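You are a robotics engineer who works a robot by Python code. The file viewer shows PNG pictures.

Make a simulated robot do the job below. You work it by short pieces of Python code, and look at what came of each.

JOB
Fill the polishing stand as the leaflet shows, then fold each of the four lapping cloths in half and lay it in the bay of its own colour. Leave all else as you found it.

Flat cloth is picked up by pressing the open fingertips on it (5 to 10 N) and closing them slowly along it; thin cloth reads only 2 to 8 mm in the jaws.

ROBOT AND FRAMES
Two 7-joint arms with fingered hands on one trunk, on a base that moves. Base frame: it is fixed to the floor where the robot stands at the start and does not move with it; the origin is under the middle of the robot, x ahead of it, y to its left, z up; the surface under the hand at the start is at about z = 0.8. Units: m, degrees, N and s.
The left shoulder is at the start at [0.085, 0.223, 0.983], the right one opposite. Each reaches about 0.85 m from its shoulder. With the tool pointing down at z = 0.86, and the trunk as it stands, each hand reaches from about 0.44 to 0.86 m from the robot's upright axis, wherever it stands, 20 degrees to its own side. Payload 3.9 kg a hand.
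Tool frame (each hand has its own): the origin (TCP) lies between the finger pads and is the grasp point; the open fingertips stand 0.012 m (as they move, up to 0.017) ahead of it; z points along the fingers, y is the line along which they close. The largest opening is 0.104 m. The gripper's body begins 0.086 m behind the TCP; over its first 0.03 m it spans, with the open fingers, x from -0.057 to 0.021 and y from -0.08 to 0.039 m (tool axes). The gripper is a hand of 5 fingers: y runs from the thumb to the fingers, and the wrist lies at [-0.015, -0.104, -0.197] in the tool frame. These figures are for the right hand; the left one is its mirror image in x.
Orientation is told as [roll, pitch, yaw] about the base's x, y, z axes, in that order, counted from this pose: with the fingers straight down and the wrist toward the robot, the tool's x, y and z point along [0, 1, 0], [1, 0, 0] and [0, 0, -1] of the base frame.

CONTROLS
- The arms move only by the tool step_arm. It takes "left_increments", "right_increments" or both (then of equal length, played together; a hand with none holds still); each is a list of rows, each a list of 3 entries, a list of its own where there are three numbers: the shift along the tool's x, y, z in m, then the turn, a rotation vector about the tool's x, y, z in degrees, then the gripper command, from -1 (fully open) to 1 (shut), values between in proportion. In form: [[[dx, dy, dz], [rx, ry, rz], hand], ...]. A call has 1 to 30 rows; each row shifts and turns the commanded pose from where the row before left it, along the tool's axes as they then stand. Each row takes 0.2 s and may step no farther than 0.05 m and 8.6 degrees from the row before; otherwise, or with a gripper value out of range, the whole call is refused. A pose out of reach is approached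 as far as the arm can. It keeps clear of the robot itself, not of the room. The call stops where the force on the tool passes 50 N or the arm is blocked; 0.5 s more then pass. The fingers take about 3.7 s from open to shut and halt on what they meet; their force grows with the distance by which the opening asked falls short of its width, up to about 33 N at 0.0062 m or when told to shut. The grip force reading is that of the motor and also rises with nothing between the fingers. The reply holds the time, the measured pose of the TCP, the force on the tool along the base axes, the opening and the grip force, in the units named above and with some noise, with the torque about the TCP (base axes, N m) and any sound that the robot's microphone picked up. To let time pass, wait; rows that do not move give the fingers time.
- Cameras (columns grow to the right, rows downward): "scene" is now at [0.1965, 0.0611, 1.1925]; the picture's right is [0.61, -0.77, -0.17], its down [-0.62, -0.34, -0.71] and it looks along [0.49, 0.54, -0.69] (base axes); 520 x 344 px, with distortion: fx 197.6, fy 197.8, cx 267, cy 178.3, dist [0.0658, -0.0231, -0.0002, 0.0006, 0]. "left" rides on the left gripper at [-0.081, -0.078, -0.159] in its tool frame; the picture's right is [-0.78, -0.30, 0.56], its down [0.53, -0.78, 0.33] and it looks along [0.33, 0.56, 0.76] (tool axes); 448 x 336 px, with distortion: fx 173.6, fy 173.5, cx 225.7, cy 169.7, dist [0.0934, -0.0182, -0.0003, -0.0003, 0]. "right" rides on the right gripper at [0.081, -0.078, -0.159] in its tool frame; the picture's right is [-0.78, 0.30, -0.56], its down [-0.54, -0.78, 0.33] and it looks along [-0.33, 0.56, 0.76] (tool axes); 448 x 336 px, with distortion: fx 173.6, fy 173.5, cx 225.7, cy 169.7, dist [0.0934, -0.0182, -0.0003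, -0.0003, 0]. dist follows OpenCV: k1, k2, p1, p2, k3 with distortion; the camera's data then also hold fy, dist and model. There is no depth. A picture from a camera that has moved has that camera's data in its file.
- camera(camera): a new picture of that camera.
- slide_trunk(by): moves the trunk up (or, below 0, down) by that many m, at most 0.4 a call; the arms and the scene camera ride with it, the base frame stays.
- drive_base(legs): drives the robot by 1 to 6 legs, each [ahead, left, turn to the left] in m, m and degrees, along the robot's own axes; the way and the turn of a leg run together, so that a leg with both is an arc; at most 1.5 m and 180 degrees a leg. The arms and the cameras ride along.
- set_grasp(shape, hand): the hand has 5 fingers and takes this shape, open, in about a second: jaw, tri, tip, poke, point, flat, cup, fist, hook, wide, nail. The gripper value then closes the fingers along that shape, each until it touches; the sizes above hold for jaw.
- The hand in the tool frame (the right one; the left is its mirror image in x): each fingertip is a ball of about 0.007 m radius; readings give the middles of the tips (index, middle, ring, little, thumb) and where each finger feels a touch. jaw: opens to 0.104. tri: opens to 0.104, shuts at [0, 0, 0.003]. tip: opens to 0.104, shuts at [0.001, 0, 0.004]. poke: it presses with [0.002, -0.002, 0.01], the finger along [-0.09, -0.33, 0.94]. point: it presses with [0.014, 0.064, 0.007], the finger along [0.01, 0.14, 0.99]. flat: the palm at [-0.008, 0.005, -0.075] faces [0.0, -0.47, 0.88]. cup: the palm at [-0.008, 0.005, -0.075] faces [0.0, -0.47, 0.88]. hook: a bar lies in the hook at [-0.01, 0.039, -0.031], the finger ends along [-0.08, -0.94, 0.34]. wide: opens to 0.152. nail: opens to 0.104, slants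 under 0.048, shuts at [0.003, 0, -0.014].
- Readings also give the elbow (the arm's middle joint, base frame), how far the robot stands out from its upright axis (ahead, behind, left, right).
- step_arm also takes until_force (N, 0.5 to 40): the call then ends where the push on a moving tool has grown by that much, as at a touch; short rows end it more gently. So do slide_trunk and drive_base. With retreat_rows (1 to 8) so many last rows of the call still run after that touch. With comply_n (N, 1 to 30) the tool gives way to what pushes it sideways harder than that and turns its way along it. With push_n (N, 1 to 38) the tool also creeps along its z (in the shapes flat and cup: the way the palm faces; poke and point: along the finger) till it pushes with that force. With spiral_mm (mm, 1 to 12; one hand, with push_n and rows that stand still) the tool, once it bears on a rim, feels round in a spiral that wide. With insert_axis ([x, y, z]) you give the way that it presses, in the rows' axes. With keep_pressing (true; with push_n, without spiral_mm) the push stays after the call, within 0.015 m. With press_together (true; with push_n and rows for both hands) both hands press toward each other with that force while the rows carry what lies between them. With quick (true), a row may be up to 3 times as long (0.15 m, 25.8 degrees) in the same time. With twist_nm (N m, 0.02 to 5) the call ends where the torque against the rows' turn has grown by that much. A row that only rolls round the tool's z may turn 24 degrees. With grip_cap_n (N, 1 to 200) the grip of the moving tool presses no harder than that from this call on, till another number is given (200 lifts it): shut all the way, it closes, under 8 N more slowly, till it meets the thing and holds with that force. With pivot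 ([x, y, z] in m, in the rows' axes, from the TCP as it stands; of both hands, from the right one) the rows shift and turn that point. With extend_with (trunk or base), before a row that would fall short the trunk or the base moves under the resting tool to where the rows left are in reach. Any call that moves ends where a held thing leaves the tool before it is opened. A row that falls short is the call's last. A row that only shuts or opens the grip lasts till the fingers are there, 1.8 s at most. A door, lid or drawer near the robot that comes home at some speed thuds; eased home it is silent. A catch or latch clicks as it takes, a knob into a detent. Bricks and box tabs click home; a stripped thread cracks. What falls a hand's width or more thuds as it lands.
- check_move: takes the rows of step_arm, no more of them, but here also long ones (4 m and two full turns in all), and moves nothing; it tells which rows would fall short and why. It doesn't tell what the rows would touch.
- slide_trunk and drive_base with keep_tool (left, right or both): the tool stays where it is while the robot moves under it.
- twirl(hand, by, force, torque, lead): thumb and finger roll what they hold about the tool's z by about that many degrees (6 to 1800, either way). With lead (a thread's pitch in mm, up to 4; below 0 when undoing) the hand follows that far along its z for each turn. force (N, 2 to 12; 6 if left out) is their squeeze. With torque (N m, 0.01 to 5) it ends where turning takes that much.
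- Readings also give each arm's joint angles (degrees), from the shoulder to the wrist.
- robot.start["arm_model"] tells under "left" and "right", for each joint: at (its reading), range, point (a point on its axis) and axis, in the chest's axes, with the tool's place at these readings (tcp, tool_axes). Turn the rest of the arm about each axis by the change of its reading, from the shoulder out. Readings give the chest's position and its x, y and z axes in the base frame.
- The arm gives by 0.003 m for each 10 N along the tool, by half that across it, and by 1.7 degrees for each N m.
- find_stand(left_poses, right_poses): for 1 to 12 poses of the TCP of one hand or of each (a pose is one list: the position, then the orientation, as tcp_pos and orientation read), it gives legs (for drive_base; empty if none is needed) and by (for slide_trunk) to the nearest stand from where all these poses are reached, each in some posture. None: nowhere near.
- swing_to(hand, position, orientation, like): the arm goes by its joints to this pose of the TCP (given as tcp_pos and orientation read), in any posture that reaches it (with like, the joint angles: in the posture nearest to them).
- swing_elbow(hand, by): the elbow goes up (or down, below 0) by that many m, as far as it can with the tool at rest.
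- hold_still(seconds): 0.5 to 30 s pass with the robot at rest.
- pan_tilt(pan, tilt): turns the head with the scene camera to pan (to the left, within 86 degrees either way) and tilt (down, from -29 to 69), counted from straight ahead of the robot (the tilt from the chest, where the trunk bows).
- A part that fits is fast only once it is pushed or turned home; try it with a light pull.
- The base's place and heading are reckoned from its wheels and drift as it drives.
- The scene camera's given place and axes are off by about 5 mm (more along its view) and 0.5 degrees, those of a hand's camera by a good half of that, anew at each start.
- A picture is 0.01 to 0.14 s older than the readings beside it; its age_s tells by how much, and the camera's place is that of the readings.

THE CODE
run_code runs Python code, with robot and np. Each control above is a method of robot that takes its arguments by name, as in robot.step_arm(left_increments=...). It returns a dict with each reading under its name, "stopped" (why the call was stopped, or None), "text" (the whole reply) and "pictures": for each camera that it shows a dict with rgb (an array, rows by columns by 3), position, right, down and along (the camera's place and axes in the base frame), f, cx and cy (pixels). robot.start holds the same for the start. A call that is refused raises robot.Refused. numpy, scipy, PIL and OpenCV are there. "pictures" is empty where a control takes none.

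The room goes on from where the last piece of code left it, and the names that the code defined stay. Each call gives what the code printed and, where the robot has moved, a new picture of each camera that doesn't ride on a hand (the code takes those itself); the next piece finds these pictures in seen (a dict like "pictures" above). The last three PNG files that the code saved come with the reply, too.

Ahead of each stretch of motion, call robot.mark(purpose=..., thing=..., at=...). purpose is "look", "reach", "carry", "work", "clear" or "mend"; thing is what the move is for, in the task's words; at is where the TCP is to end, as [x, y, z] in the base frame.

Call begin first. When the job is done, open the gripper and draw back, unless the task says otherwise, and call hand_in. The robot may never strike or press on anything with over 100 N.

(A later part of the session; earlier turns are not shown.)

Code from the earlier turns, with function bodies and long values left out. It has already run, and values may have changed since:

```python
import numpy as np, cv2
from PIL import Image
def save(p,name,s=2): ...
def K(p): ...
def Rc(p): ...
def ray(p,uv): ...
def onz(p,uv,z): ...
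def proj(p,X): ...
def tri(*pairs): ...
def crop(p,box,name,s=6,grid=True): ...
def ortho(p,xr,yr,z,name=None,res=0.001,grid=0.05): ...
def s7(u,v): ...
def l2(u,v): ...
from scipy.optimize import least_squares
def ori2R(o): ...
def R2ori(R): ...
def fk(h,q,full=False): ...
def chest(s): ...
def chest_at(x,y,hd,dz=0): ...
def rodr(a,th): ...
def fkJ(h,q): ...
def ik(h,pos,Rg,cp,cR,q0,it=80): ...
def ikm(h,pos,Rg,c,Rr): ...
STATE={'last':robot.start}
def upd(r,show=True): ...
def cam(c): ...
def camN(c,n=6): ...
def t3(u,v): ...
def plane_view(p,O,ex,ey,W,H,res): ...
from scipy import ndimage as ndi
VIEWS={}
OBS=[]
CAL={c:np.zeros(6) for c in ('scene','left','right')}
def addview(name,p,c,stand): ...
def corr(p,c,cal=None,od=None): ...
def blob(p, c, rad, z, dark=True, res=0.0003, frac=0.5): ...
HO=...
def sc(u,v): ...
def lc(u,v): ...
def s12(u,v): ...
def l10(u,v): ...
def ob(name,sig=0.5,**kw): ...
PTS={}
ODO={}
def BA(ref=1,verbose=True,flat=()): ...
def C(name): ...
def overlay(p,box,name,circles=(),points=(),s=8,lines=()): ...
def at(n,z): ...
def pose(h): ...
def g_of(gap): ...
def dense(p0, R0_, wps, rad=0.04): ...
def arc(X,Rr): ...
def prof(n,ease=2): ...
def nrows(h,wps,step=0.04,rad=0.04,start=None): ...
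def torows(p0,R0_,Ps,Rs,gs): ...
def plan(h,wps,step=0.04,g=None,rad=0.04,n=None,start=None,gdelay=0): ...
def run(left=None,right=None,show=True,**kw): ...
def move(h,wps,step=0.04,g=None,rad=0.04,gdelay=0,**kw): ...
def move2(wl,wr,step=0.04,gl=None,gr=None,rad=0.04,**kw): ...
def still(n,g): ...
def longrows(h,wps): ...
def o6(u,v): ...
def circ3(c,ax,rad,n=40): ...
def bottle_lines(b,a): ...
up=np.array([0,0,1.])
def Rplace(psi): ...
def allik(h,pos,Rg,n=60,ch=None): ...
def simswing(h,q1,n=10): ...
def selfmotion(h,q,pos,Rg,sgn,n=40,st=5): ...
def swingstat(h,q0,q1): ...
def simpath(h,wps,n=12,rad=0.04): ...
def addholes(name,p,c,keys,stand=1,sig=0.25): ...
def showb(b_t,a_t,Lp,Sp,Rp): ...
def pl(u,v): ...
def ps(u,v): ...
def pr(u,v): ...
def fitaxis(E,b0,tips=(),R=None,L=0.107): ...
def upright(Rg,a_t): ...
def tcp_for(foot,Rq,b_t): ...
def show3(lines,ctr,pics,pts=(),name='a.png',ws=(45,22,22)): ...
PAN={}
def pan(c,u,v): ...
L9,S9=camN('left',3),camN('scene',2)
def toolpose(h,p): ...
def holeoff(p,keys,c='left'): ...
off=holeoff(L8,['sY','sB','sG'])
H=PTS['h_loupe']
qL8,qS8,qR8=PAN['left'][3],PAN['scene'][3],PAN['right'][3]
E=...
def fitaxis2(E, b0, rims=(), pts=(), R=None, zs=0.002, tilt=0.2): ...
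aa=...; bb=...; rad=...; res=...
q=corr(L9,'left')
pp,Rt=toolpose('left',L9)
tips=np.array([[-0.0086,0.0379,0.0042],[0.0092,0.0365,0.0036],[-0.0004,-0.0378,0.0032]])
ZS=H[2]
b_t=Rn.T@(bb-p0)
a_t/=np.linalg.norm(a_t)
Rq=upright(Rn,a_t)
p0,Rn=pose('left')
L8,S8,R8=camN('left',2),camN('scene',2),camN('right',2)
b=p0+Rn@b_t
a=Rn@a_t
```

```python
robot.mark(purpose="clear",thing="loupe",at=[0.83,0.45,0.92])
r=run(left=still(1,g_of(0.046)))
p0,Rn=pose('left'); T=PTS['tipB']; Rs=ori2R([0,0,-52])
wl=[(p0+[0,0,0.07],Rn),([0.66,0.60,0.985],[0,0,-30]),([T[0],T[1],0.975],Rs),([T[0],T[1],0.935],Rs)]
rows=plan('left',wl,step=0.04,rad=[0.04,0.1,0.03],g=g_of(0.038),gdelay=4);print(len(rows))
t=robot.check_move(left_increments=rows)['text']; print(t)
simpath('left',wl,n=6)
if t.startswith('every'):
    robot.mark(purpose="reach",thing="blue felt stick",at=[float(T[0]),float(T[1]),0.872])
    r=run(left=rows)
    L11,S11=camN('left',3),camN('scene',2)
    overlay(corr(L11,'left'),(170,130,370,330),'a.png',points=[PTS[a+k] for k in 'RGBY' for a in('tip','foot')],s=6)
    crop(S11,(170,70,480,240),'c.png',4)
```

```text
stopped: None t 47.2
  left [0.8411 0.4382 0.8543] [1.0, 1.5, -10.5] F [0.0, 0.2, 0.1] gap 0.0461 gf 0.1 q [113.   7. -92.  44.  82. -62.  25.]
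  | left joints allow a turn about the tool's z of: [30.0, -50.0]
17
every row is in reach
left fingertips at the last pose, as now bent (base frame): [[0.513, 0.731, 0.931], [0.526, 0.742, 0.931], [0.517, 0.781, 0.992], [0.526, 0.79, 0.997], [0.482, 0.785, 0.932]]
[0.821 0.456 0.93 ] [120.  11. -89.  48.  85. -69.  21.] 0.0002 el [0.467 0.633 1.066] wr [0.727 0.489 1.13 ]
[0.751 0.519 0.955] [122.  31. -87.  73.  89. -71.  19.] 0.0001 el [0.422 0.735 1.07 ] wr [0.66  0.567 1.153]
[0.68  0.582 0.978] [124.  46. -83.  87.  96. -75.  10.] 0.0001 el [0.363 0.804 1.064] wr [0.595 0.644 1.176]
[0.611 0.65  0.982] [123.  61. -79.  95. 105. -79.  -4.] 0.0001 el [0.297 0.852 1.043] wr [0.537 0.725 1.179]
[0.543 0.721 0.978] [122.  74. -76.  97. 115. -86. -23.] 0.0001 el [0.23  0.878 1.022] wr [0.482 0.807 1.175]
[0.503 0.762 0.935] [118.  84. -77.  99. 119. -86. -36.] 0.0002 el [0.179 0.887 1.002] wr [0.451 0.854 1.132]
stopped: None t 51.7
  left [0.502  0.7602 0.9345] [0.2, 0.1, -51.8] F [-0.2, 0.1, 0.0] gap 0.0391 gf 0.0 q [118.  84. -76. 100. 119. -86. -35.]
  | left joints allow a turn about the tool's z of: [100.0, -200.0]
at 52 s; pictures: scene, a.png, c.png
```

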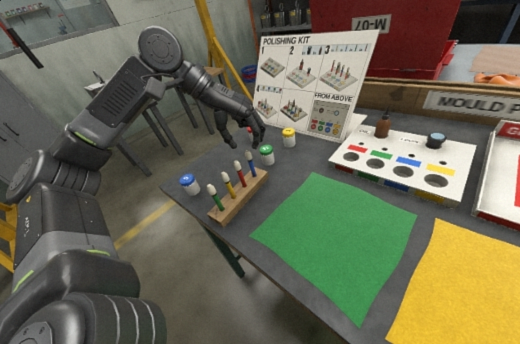

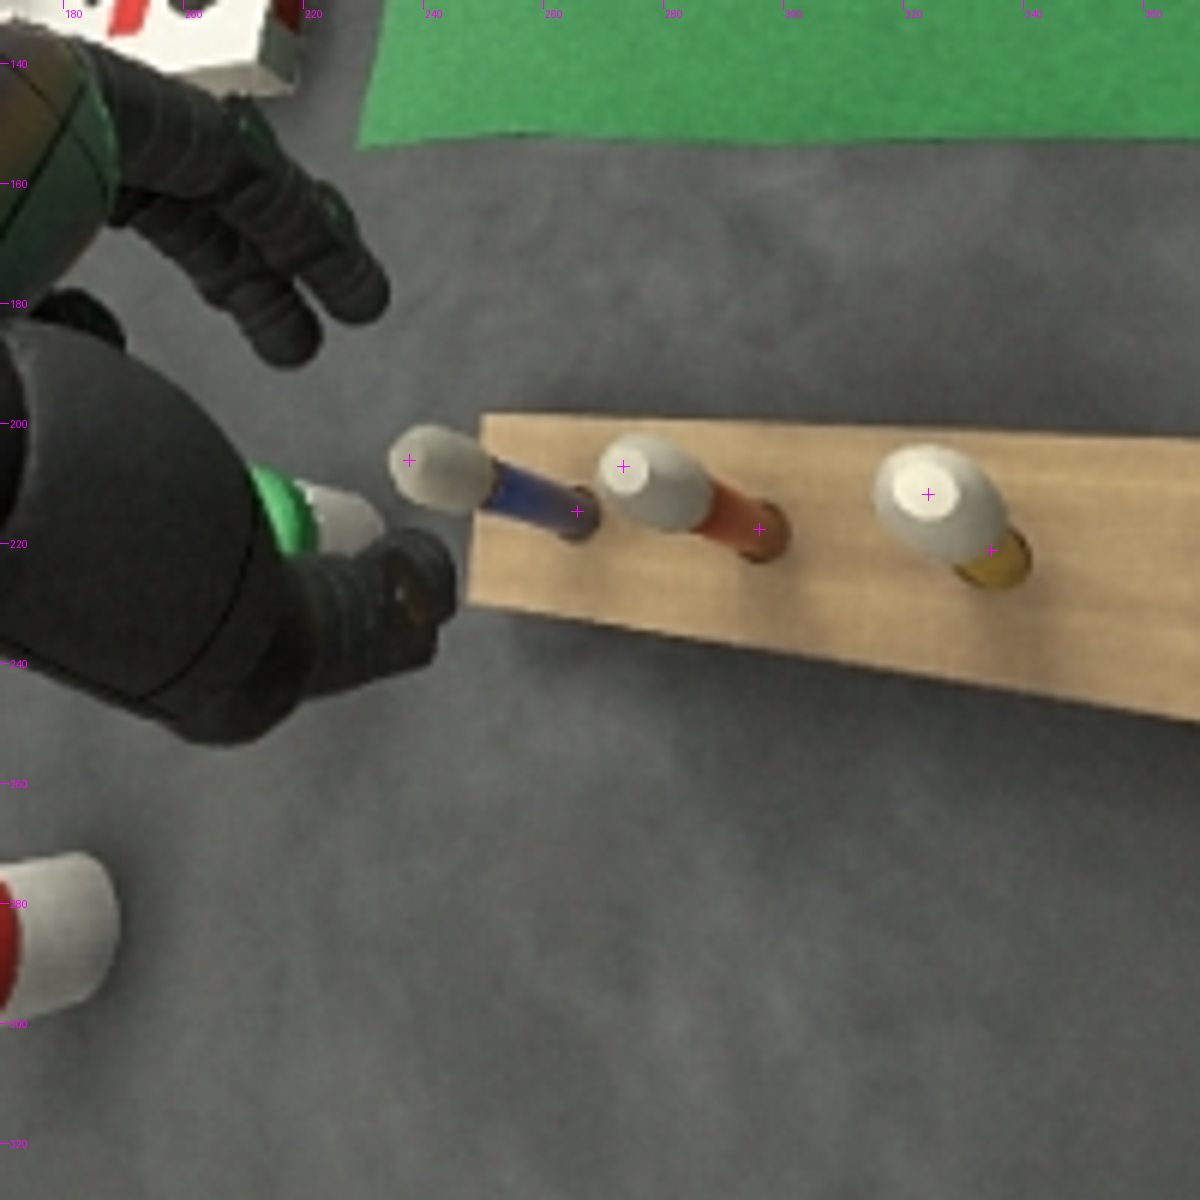

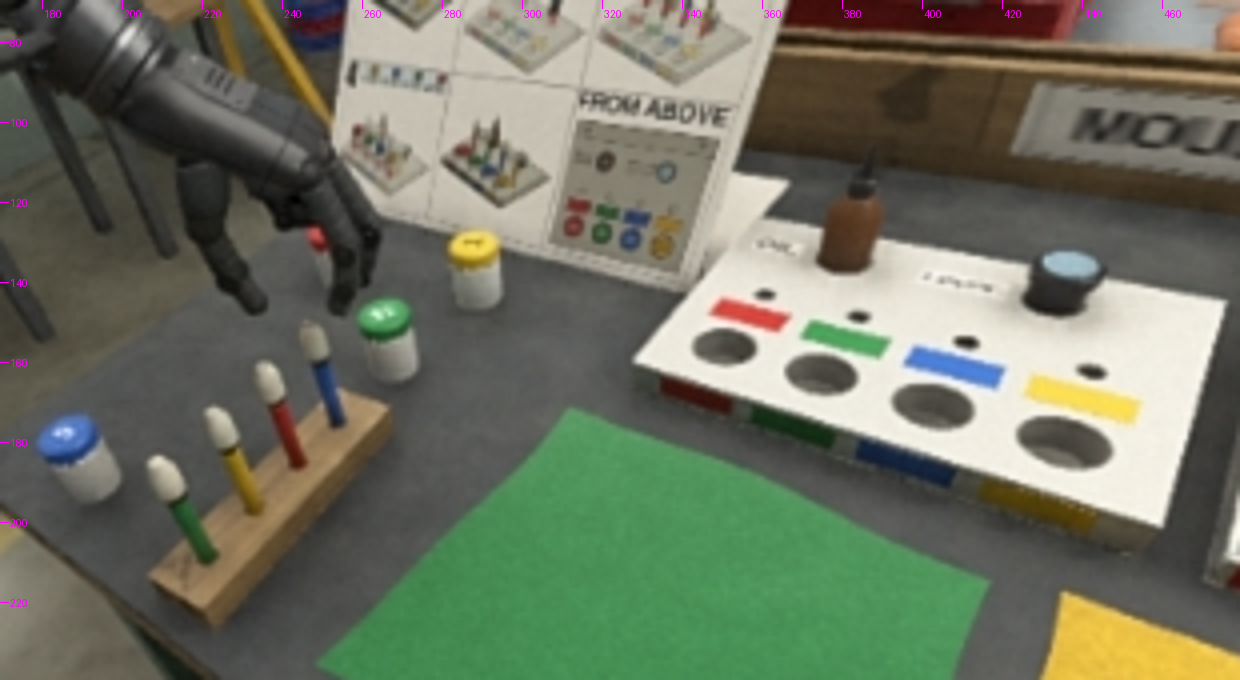

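```python
def o6b(u,v): return (170+u/6-.5,130+v/6-.5)
addview('L11',L11,'left',1); addview('L9',L9,'left',1)
ob('tipB',0.4,L11=o6b(412,463),L9=l2(714,192)); ob('tipR',0.4,L11=o6b(626,469),L9=l2(783,288)); ob('tipY',0.4,L11=o6b(926,490))
ob('footB',0.4,L11=o6b(575,514),L9=l2(714,291)); ob('footR',0.4,L11=o6b(761,532),L9=l2(758,362)); ob('footY',0.4,L11=o6b(997,556),L9=l2(817,454))
ob('blkFR',0.4,L11=o6b(482,413),L9=l2(744,229)); ob('gFL',L11=o6b(357,149))
ob('lidB',L9=(170+466/6-.5,140+848/6-.5)); ob('lidG',L9=l2(619,170)); ob('lidY',L9=l2(591,61)); ob('lidR',L9=l2(449,186))
import inspect
_ls=least_squares
ZPRI=[0.8033]
def BA(ref=1,verbose=True):
    names=sorted({o[1] for o in OBS}); cams=['scene','left','right']
    stands=sorted({v[2] for v in VIEWS.values()}-{ref})
    for n in names:
        if n not in PTS:
            oo=[(VIEWS[o[0]][0],o[2]) for o in OBS if o[1]==n]
            PTS[n]=tri(*oo)[0] if len(oo)>1 else onz(oo[0][0],oo[0][1],0.83)
    vn=list(VIEWS)
    x0=np.r_[np.concatenate([CAL[c] for c in cams]),np.concatenate([ODO.get(s,np.zeros(3)) for s in stands]),np.zeros(3*len(vn)),np.concatenate([PTS[n] for n in names])]
    o1=18+3*len(stands); o2=o1+3*len(vn); idx={n:i for i,n in enumerate(names)}
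    byv={v:[o for o in OBS if o[0]==v] for v in vn}
    sg=np.array([.004,.004,.006,.008,.008,.008]+[.002,.002,.003,.005,.005,.005]*2)
    hs=[idx[n] for n in names if n.startswith('h_')]
    cl=[idx[n] for n in names if n[0] in 'gyrb' and n[1:] in('FL','FR','NL','NR')]
    pp,Rt=toolpose('left',L9); Xt=np.array([pp+Rt@t for t in tips]); uvt=np.array([[200+270/10-.5,155+162/10-.5],[200+156/10-.5,155+243/10-.5],[200+435/10-.5,155+822/10-.5]])
    def f(x):
        X=x[o2:].reshape(-1,3); res=[]
        for j,v in enumerate(vn):
            oo=byv[v]
            if not oo: continue
            p,c,s=VIEWS[v]; i=cams.index(c)
            q=corr(p,c,x[6*i:6*i+6],None if s==ref else x[18+3*stands.index(s):21+3*stands.index(s)])
            q['position']=q['position']+x[o1+3*j:o1+3*j+3]
            uv=proj(q,X[[idx[o[1]] for o in oo]]).reshape(-1,2)
            res.append(((uv-np.array([o[2] for o in oo]))/np.array([o[3] for o in oo])[:,None]).ravel())
        res.append(x[:18]/sg); res.append(x[18:o1]/0.05); res.append(x[o1:o2]/0.0007)
        res.append((X[hs,2]-X[hs,2].mean())/0.0002); res.append((X[cl,2]-X[cl,2].mean())/0.001)
        res.append([(X[cl,2].mean()-ZPRI[0])/0.001]); res.append((proj(corr(L9,'left',x[6:12]),Xt)-uvt).ravel()/0.6)
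        return np.concatenate(res)
    s=least_squares(f,x0,loss='soft_l1',x_scale=0.002,max_nfev=20); x=s.x
    for i,c in enumerate(cams): CAL[c]=x[6*i:6*i+6].copy()
    for i,t in enumerate(stands): ODO[t]=x[18+3*i:21+3*i].copy()
    for n in names: PTS[n]=x[o2+3*idx[n]:o2+3*idx[n]+3].copy()
    if verbose:
        print('rms',np.sqrt(np.mean(s.fun**2)))
        for c in cams: print(c,(CAL[c][:3]*1000).round(1),np.degrees(CAL[c][3:]).round(2))
        print({v:(x[o1+3*j:o1+3*j+3]*1000).round(1).tolist() for j,v in enumerate(vn)})
    return s
s=BA()
for n in PTS:
    if n[:2] in('h_','ti','fo','li','gF'): print(n,PTS[n].round(4))
```

```text
rms 0.5178438900911343
scene [-0.2 -0.2 -4.4] [-0.23 -0.2   0.16]
left [0.1 0.8 4.3] [-0.15 -0.15  0.04]
right [ 0.6  1.7 -0.9] [-0.18  0.    0.34]
{'S1': [-0.0, 0.1, -0.0], 'L1': [-0.6, -0.3, 0.2], 'R1': [-0.3, -0.3, -0.1], 'S0': [-0.1, -0.2, 0.2], 'L0': [-0.0, 0.2, 0.1], 'R0': [0.1, -0.0, -0.0], 'L7': [1.2, -0.2, -0.4], 'R7': [-0.0, 0.2, 0.2], 'S7': [0.1, 0.1, -0.1], 'L2': [0.1, -0.2, -0.4], 'L4': [-0.0, 0.0, -0.0], 'L8': [-0.2, 0.6, 0.3], 'L11': [0.2, 0.2, -0.2], 'L9': [0.1, -0.1, 0.4]}
footB [0.5034 0.7618 0.8274]
footG [0.3736 0.742  0.8279]
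footR [0.4604 0.7558 0.8268]
footY [0.4172 0.7498 0.8262]
gFL [0.6233 0.651  0.8028]
gFR [0.6268 0.4017 0.8034]
h_jB [0.7123 0.4648 0.8292]
h_jG [0.7081 0.5247 0.8292]
h_jR [0.7039 0.5846 0.8292]
h_jY [0.7166 0.4049 0.8292]
h_loupe [0.8391 0.4438 0.8292]
h_oil [0.8309 0.5636 0.8292]
h_sB [0.7771 0.4695 0.8292]
h_sG [0.7729 0.5293 0.8292]
h_sR [0.7689 0.5894 0.8292]
h_sY [0.7815 0.4094 0.8292]
lidB [0.3686 0.892  0.8539]
lidG [0.5876 0.7895 0.8555]
lidR [0.6557 0.9199 0.8558]
lidY [0.695  0.7913 0.8554]
tipB [0.5032 0.7621 0.9119]
tipG [0.3734 0.7436 0.9118]
tipR [0.4601 0.7556 0.9116]
tipY [0.417  0.7496 0.912 ]
at 52 s; pictures: none, as the robot has not moved
```

```python
ZT=0.8033; ZS=0.8292
def stickxy(k): return (0.55*PTS['tip'+k]+0.45*PTS['foot'+k])[:2]
r=move('left',[(np.r_[stickxy('B'),0.92],Rs),(np.r_[stickxy('B'),0.872],Rs)],step=0.02,rad=0.005)
La=camN('left',2)
r=run(left=still(1,1.0),grip_cap_n=8); print(r['left_fingertips'])
Lb,Sb=camN('left',2),camN('scene',2)
ims=[]
for p in (La,Lb):
    overlay(corr(p,'left'),(170,150,290,260),'/tmp/t.png',points=[PTS[a+'B'] for a in('tip','foot')],s=7); ims.append(np.array(Image.open('/tmp/t.png')))
Image.fromarray(np.hstack(ims)).save('a.png')
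crop(Sb,(200,110,300,210),'b.png',8)
```

```text
stopped: None t 53.3
  left [0.503  0.7622 0.8723] [-0.3, 0.1, -51.8] F [-0.3, 0.0, -0.1] gap 0.0391 gf 0.0 q [110.  87. -79. 104. 118. -77. -40.]
  | left joints allow a turn about the tool's z of: [140.0, -200.0]
stopped: None t 55.7
  left [0.5029 0.762  0.8722] [-0.4, 0.1, -51.8] F [-0.2, 0.1, 0.0] gap 0.0031 gf 8.2 q [110.  87. -79. 104. 118. -77. -40.]
  | left_touch: [[-0.0036, 0.0012, 0.0027], [0.0063, 0.0054, 0.0037], -, -, [0.0013, -0.0038, 0.003]]
  | left joints allow a turn about the tool's z of: [140.0, -200.0]
[[-0.0093, 0.0021, 0.0031], [0.0092, 0.0113, 0.0038], [0.0246, -0.0067, -0.0601], [0.0359, -0.0073, -0.0657], [-0.0007, -0.0084, 0.0025]]
at 56 s; pictures: scene, t.png, a.png, b.png
```

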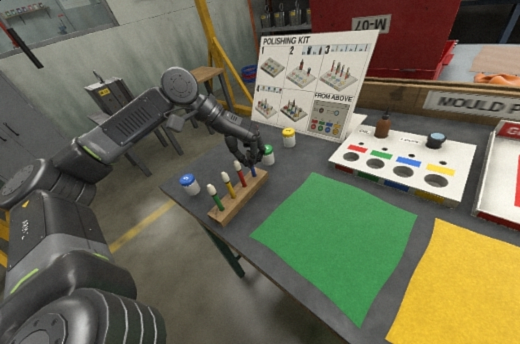

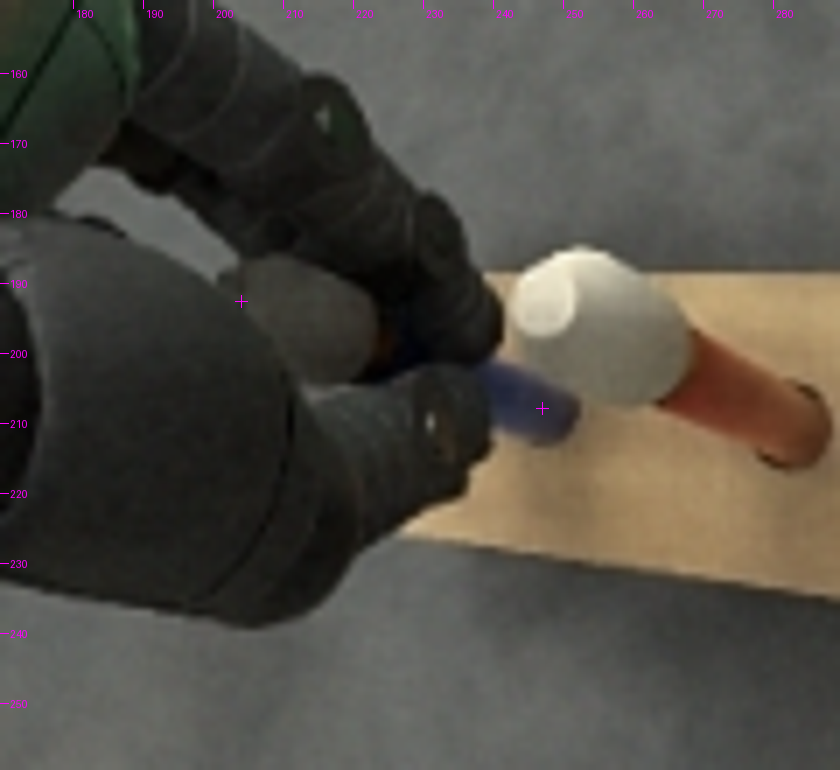

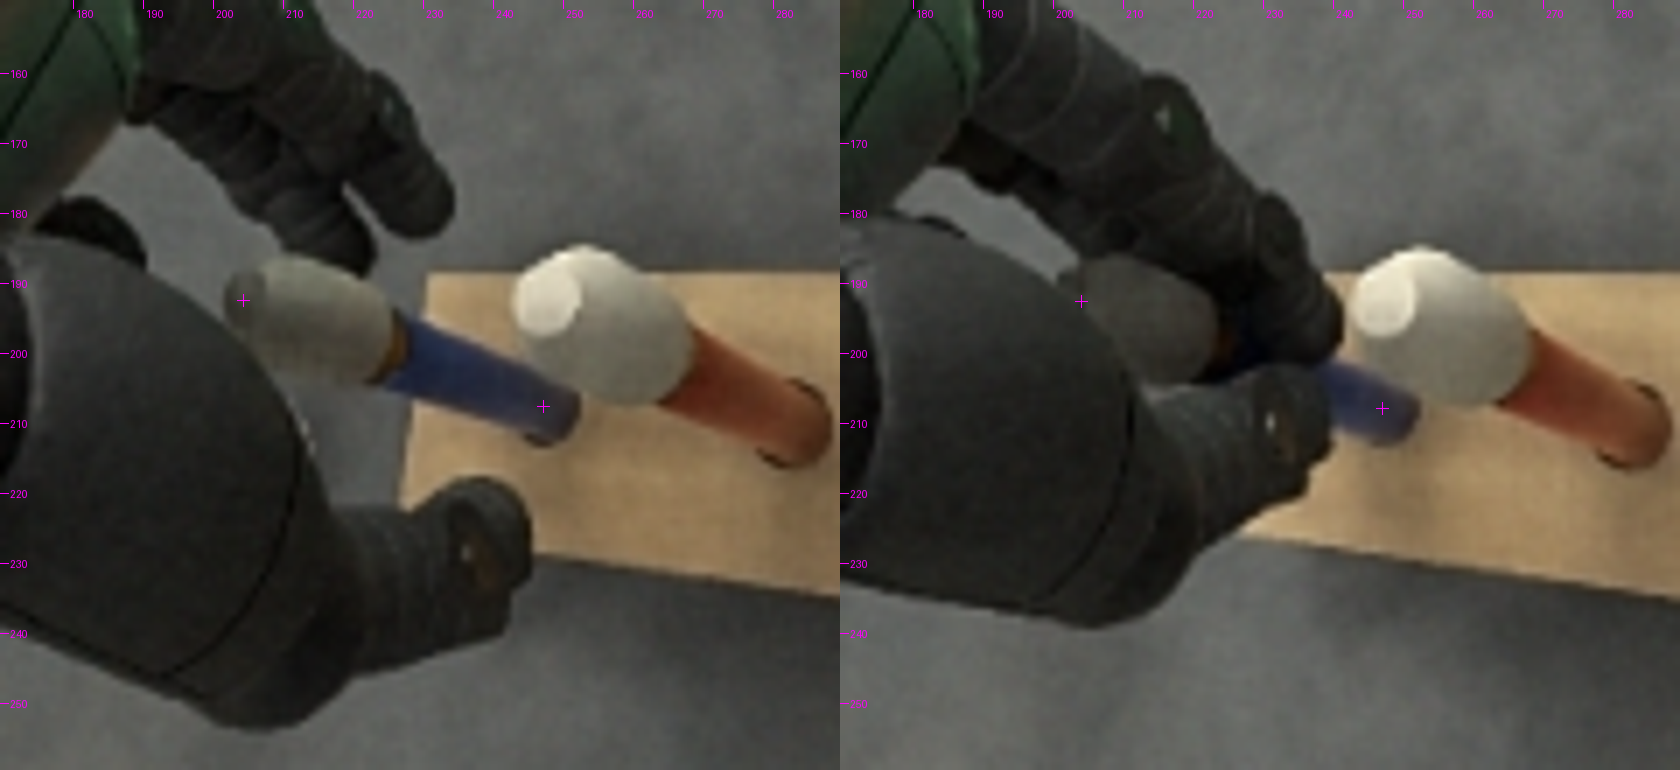

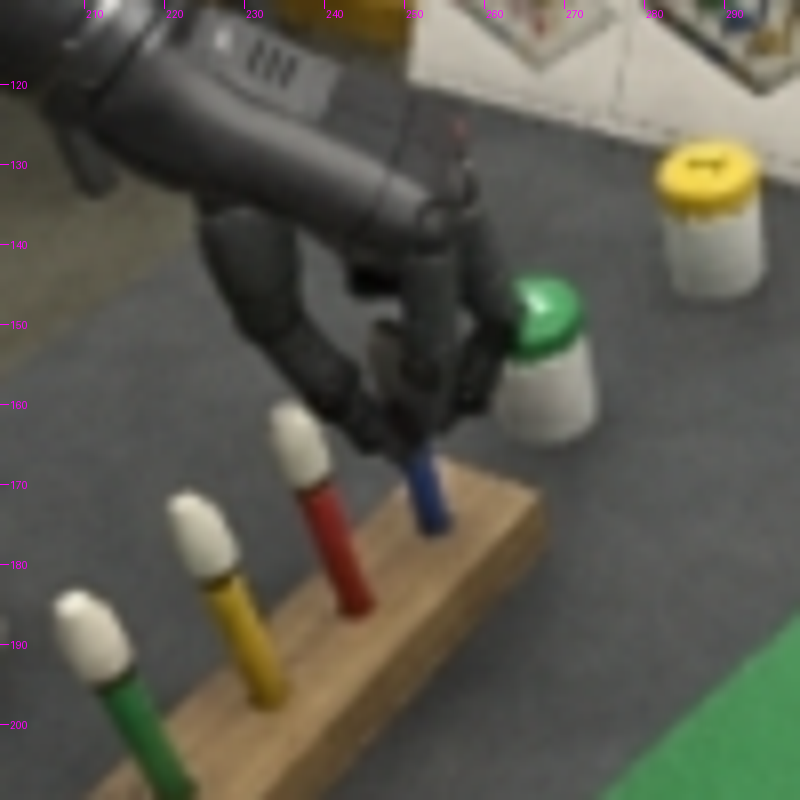

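```python
def shaft_center(r):
    t=np.array(r['left_fingertips'])[[0,1,4],:2]
    A=2*(t[1:]-t[0]); bq=(t[1:]**2).sum(1)-(t[0]**2).sum(); c=np.linalg.solve(A,bq); return c,np.linalg.norm(t[0]-c)
def carry_stick(k,yaw=-15,via=None):
    global b_t,a_t,H,Rq
    cxy,rr=shaft_center(STATE['last']); print('centre',cxy.round(4),round(rr,4))
    p0,Rn=pose('left'); H=PTS['h_s'+k]; Rq=ori2R([0,0,yaw]); b_t=np.r_[cxy,p0[2]-0.807]; a_t=np.array([0,0,-1.])
    robot.mark(purpose="carry",thing={'R':'red','G':'green','B':'blue','Y':'yellow'}[k]+" felt stick",at=[float(H[0]),float(H[1]),0.872])
    zs=[0.004,0.012,0.024,0.04]; rows=torows(p0,Rn,[p0+[0,0,z] for z in zs],[Rn]*4,[1]*4)
    wl=[(p0+[0,0,0.085],Rn)]+(via or [])+[([H[0]-0.015,H[1]+0.01,0.95],Rq),(tcp_for([H[0],H[1],ZS+0.010],Rq,b_t),Rq)]
    rows+=plan('left',wl,step=0.04,rad=0.035,start=(p0+[0,0,zs[-1]],Rn))
    t=robot.check_move(left_increments=rows)['text']
    if not t.startswith('every'): print(t); return
    r=run(left=rows); print(r['left_fingertips'],shaft_center(r))
    look_stick()
def look_stick():
    global L8,S8,R8,b,a,p0,Rn
    L8,S8,R8=camN('left',3),camN('scene',4),camN('right',4)
    p0,Rn=pose('left'); b=p0+Rn@b_t;a=Rn@a_t; print('foot-hole',(b-H).round(4))
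    show3([circ3(b,a,0.005),circ3(b+a*0.03,a,0.005),circ3(H,up,0.0068)],b+a*0.02,[(L8,'left'),(S8,'scene'),(R8,'right')],ws=(22,14,14))
carry_stick('B')
```

```text
centre [0.002  0.0026] 0.0113
stopped: None t 60.6
  left [0.7729 0.4673 0.9053] [0.2, 0.0, -15.4] F [-0.3, 0.1, -0.1] gap 0.0022 gf 8.1 q [120.  24. -91.  72.  82. -66.  31.]
  | left_touch: [[-0.0033, 0.0021, 0.0033], [0.0058, 0.0067, 0.0036], -, -, [0.0009, -0.004, 0.0034]]
  | left joints allow a turn about the tool's z of: [60.0, -90.0]
[[-0.0086, 0.0034, 0.0048], [0.0092, 0.0113, 0.0038], [0.0249, -0.0046, -0.0648], [0.0374, -0.0054, -0.07], [-0.0002, -0.0099, 0.003]] (array([0.0029455 , 0.00138926]), np.float64(0.0117192816206862))
foot-hole [-0.0012 -0.0008  0.0109]
at 61 s; pictures: scene, t.png, a.png
```

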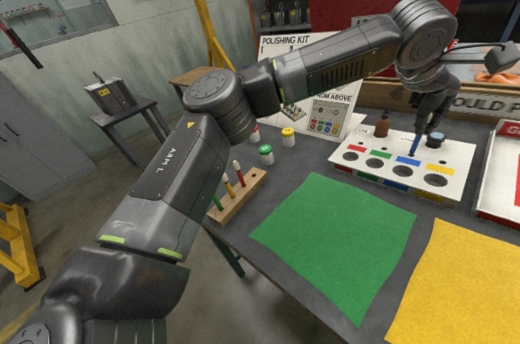

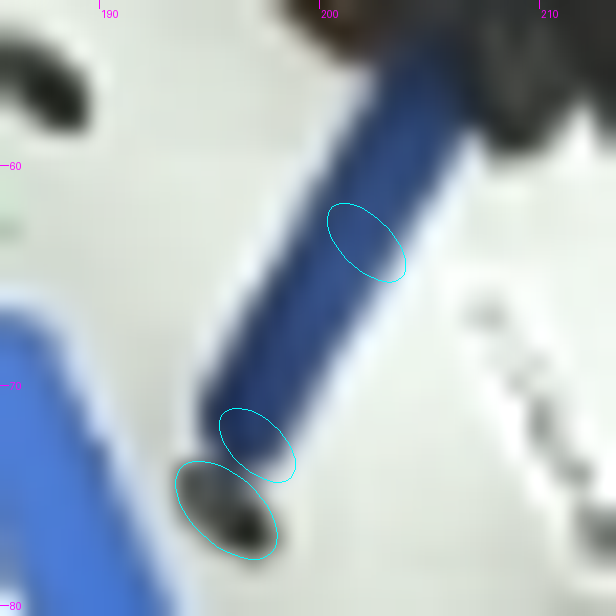

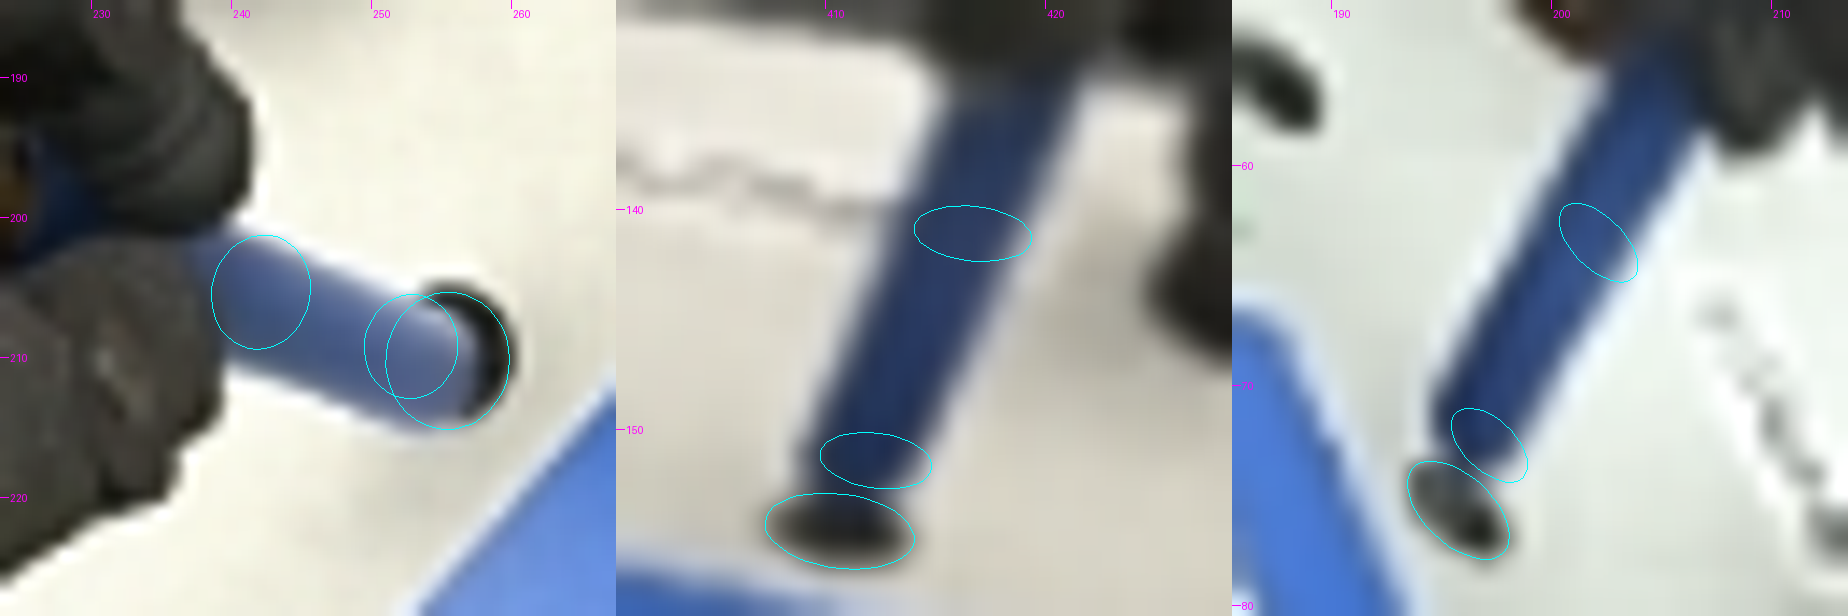

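```python
def band_centres(q,b,a,hs,R=0.0055):
    img=q['rgb'].astype(np.float32).min(2); out=[]; wd=[]
    for h in hs:
        c0=b+a*h; v=c0-q['position']; n=np.cross(v,a); n/=np.linalg.norm(n)
        t=np.arange(-0.014,0.01401,0.0002); uv=proj(q,c0+t[:,None]*n).astype(np.float32)
        pr_=cv2.remap(img,uv[:,0][None],uv[:,1][None],cv2.INTER_CUBIC)[0]
        m=np.abs(t)<0.006; i0=np.where(m)[0][np.argmin(ndi.uniform_filter1d(pr_,25)[m])]
        lo=np.percentile(pr_[max(i0-15,0):i0+15],60); hl,hr=pr_[:i0].max(),pr_[i0:].max()
        if min(hl,hr)-lo<50: continue
        i=i0
        while i>0 and pr_[i]<lo+(hl-lo)*0.5: i-=1
        j=i0
        while j<len(t)-1 and pr_[j]<lo+(hr-lo)*0.5: j+=1
        w=t[j]-t[i]
        if 0.0085<w<0.0135: out.append(proj(q,c0+n*(t[i]+t[j])/2)); wd.append(w)
    return out,wd
def measure_stick(keys):
    global b_t,a_t
    Q=[]
    for p,c,sg in ((L8,'left',0.0004),(S8,'scene',0.0007),(R8,'right',0.0007)):
        q=corr(p,c); d=[]
        for k in keys[c]:
            X=PTS['h_'+k]; bl=blob(q,X[:2],HO[k][1],X[2])
            if bl is not None and np.linalg.norm(bl[1]-X)<0.004 and abs(bl[2]-2*HO[k][1])<0.003: d.append(bl[1]-X)
        d=np.median(d,0) if d else np.zeros(3); q['position']=q['position']-d
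        uv,wd=band_centres(q,b,a,np.arange(0.008,0.045 if c!='left' else 0.03,0.003)); print(c,'holeoff',(d*1000).round(1),len(uv),np.round(np.mean(wd),4) if wd else None)
        if uv: Q.append((q,np.array(uv),sg))
    cxy,_=shaft_center(STATE['last']); g0=p0+Rn@np.r_[cxy,0.0035]
    def f(x):
        bb=np.r_[x[:2],b[2]]; aa=np.r_[x[2:4],1.]; res=[]
        for q,uv,sg in Q:
            n=np.cross(ray(q,uv),aa); n/=np.linalg.norm(n,axis=1)[:,None]; res+=list(n@(bb-q['position'])/sg)
        res+=list((bb+aa*(g0[2]-bb[2])-g0)[:2]/0.001); return res
    s=least_squares(f,np.r_[b[:2],0,0],x_scale=[.001,.001,.02,.02],loss='soft_l1'); bb=np.r_[s.x[:2],b[2]]; aa=np.r_[s.x[2:],1.]; aa/=np.linalg.norm(aa)
    print('foot-hole',((bb-H)*1000).round(1),'tilt',np.degrees(aa[:2]).round(1),'rms',np.sqrt(np.mean(s.fun**2)).round(2),np.round(s.fun[-2:],1))
    b_t=Rn.T@(bb-p0); a_t=Rn.T@aa
    return Q
Q=measure_stick({'left':['sY','sG'],'scene':['jG','jB','jY','sY','sG'],'right':['jG','jB','jY','sY','sG']})
b=p0+Rn@b_t;a=Rn@a_t
show3([circ3(b,a,0.0053),circ3(b+a*0.03,a,0.0053),circ3(H,up,0.0068)],b+a*0.02,[(L8,'left'),(S8,'scene'),(R8,'right')],ws=(22,14,14))
```

```text
left holeoff [ 0.2 -0.6  0. ] 8 0.011
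scene holeoff [ 0.1 -0.1  0. ] 13 0.0107
right holeoff [ 0.1 -0.4  0. ] 13 0.0111
foot-hole [-4.2  0.4 10.9] tilt [2.1 0.1] rms 0.19 [0.1 0.2]
at 61 s; pictures: t.png, a.png
```

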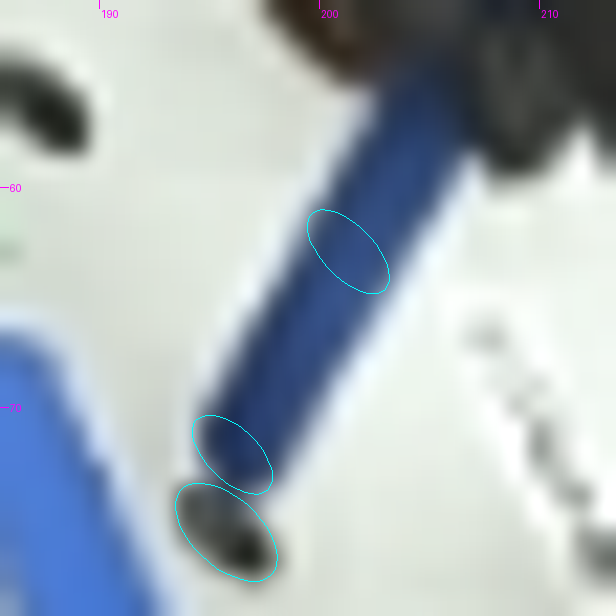

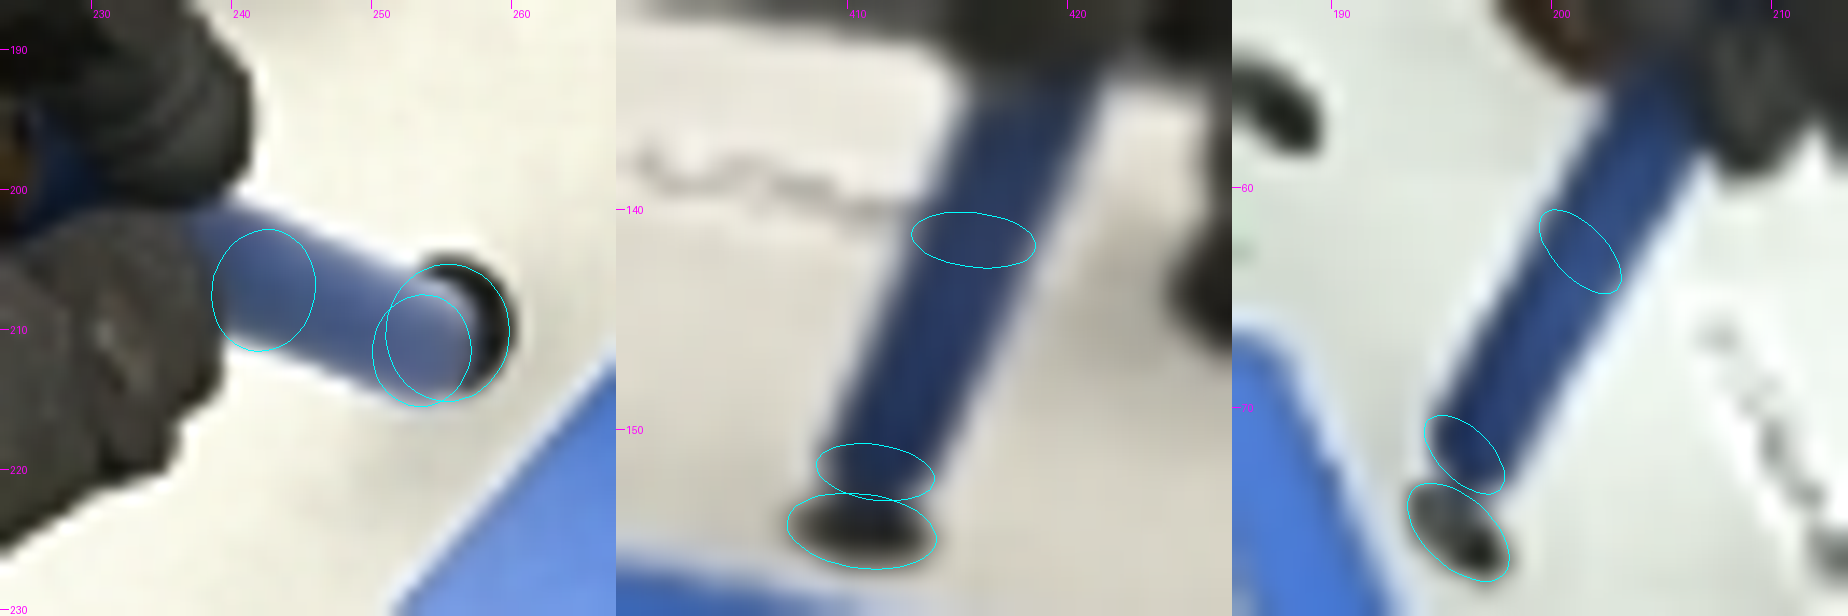

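```python
def insert(depth=0.0245,uf=3):
    global p0,Rn
    p0,Rn=pose('left'); Rq=upright(Rn,a_t)
    w1=tcp_for([H[0],H[1],ZS+0.005],Rq,b_t); w2=tcp_for([H[0],H[1],ZS-depth],Rq,b_t)
    rows=plan('left',[(w1,Rq)],n=2)+plan('left',[(w2,Rq)],step=0.005,start=(w1,Rq))
    r=run(left=rows,until_force=uf); p0,Rn=pose('left'); print('foot',((p0+Rn@b_t-H)*1000).round(1))
    return r
r=insert()
L8,S8,R8=camN('left',2),camN('scene',2),camN('right',2); b=p0+Rn@b_t;a=Rn@a_t
show3([circ3(b+a*0.04,a,0.0053),circ3(H,up,0.0068)],b+a*0.04,[(L8,'left'),(S8,'scene'),(R8,'right')],ws=(22,14,14))
```

```text
stopped: None t 63.1
  left [0.7745 0.4668 0.8711] [0.9, -2.2, -15.4] F [0.0, 0.2, 1.7] gap 0.0047 gf 8.3 q [116.  25. -93.  76.  77. -61.  35.]
  | left_touch: [[-0.0032, 0.0012, 0.003], [0.0055, 0.0062, 0.0042], -, -, [0.0012, -0.0037, 0.0018]]
  | left joints allow a turn about the tool's z of: [70.0, -100.0]
foot [  0.   -0.  -23.2]
at 63 s; pictures: scene, t.png, a.png
```

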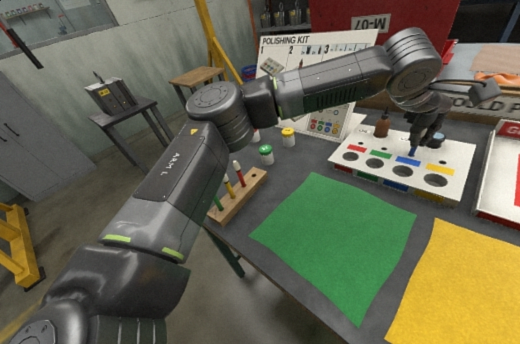

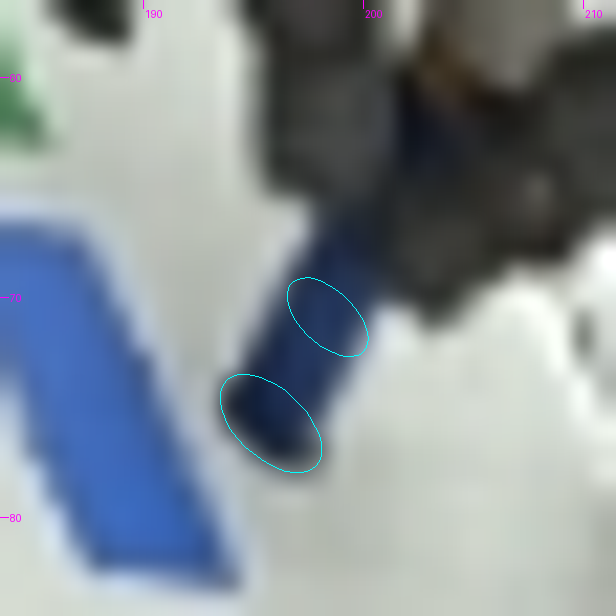

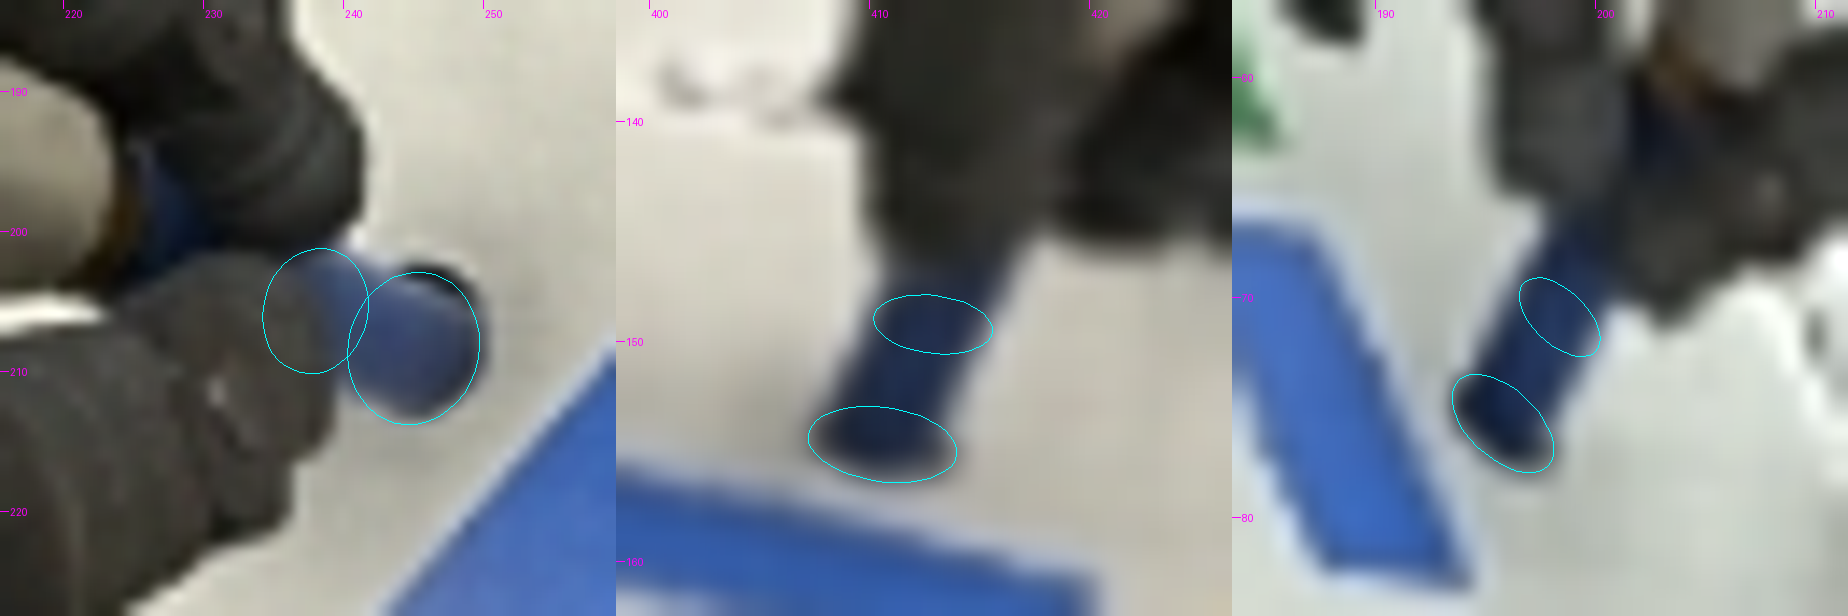

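```python
CN={'R':'red','G':'green','B':'blue','Y':'yellow'}
def next_stick(prev,k,yaw=-52,zhi=0.965):
    p0,Rn=pose('left')
    robot.mark(purpose="clear",thing=CN[prev]+" felt stick",at=[float(p0[0]),float(p0[1]),0.95])
    r=run(left=still(1,g_of(0.038)),show=False)
    p0,Rn=pose('left'); Rs=ori2R([0,0,yaw]); xy=stickxy(k)
    wl=[(p0+[0,0,0.085],Rn),(np.r_[xy+[0.012,-0.012],zhi],Rs),(np.r_[xy,0.93],Rs),(np.r_[xy,0.925],Rs)]
    rows=plan('left',wl,step=0.04,rad=[0.028,0.03,0.002])
    t=robot.check_move(left_increments=rows)['text']
    if not t.startswith('every'): print(t); return False
    robot.mark(purpose="reach",thing=CN[k]+" felt stick",at=[float(xy[0]),float(xy[1]),0.872])
    r=run(left=rows); print(r['left_elbow'])
    if r['stopped']: return False
    r=move('left',[(np.r_[xy,0.872],Rs)],step=0.02)
    La=camN('left',2)
    overlay(corr(La,'left'),(170,150,290,260),'b.png',points=[PTS[a+k] for a in('tip','foot')],s=6)
    return True
next_stick('B','R')
```

```text
stopped: None t 69.2
  left [0.4595 0.7541 0.9248] [0.1, 0.0, -51.7] F [-0.2, -0.1, 0.0] gap 0.0367 gf 0.1 q [116.  91. -74. 109. 120. -85. -34.]
  | left joints allow a turn about the tool's z of: [110.0, -110.0]
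[0.136, 0.891, 0.991]
stopped: None t 70.3
  left [0.4605 0.7564 0.8715] [0.1, -0.1, -52.2] F [-0.5, 0.0, 0.1] gap 0.0367 gf 0.0 q [110.  95. -79. 111. 119. -77. -40.]
  | left joints allow a turn about the tool's z of: [150.0, -190.0]
at 70 s; pictures: scene, b.png
```

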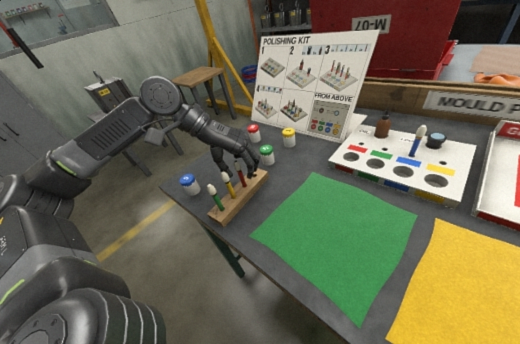

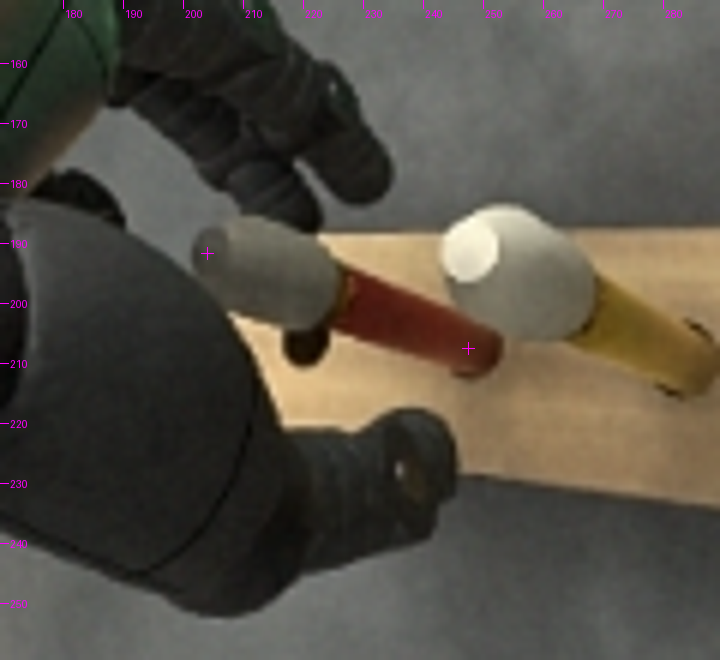

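```python
r=run(left=still(1,1.0),grip_cap_n=8)
carry_stick('R',yaw=-10)
Q=measure_stick({'left':['sG','jG','jR'],'scene':['jR','jG','jB','sG'],'right':['jR','jG','jB','jY','sY']})
b=p0+Rn@b_t;a=Rn@a_t
show3([circ3(b,a,0.0053),circ3(b+a*0.03,a,0.0053),circ3(H,up,0.0068)],b+a*0.02,[(L8,'left'),(S8,'scene'),(R8,'right')],ws=(22,14,14))
```

```text
stopped: None t 72.4
  left [0.4604 0.7563 0.8717] [0.1, 0.0, -52.2] F [-0.6, 0.6, 0.2] gap 0.0 gf 6.1 q [110.  95. -79. 111. 119. -77. -40.]
  | left_touch: [[-0.0042, 0.0021, 0.0046], [0.0055, 0.004, 0.0044], -, -, [0.0019, -0.0071, 0.0032]]
  | left joints allow a turn about the tool's z of: [150.0, -110.0]
centre [ 0.0014 -0.0007] 0.0112
stopped: None t 77.0
  left [0.7694 0.5888 0.9035] [-0.4, 0.3, -9.8] F [-0.3, 0.0, -0.1] gap 0.0 gf 4.9 q [115.  36. -84.  74.  80. -70.  24.]
  | left_touch: [[-0.0039, 0.002, 0.0047], [0.0064, 0.0042, 0.0039], -, -, [0.0003, -0.0053, 0.0029]]
  | left joints allow a turn about the tool's z of: [60.0, -110.0]
[[-0.0084, 0.0043, 0.004], [0.0086, 0.0079, 0.0037], [0.0249, -0.0038, -0.0653], [0.0366, -0.0052, -0.0703], [0.0002, -0.0107, 0.0026]] (array([ 1.40146874e-03, -4.58245909e-05]), np.float64(0.01072170605708867))
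foot-hole [-0.0004  0.0005  0.0096]
left holeoff [ 0.3 -0.6  0. ] 8 0.0108
scene holeoff [0.2 0.  0. ] 13 0.011
right holeoff [-0.1 -0.4  0. ] 13 0.0115
foot-hole [ 6.5 -1.4  9.6] tilt [-6.   2.6] rms 0.41 [-0.6  0.7]
at 77 s; pictures: scene, t.png, a.png
```

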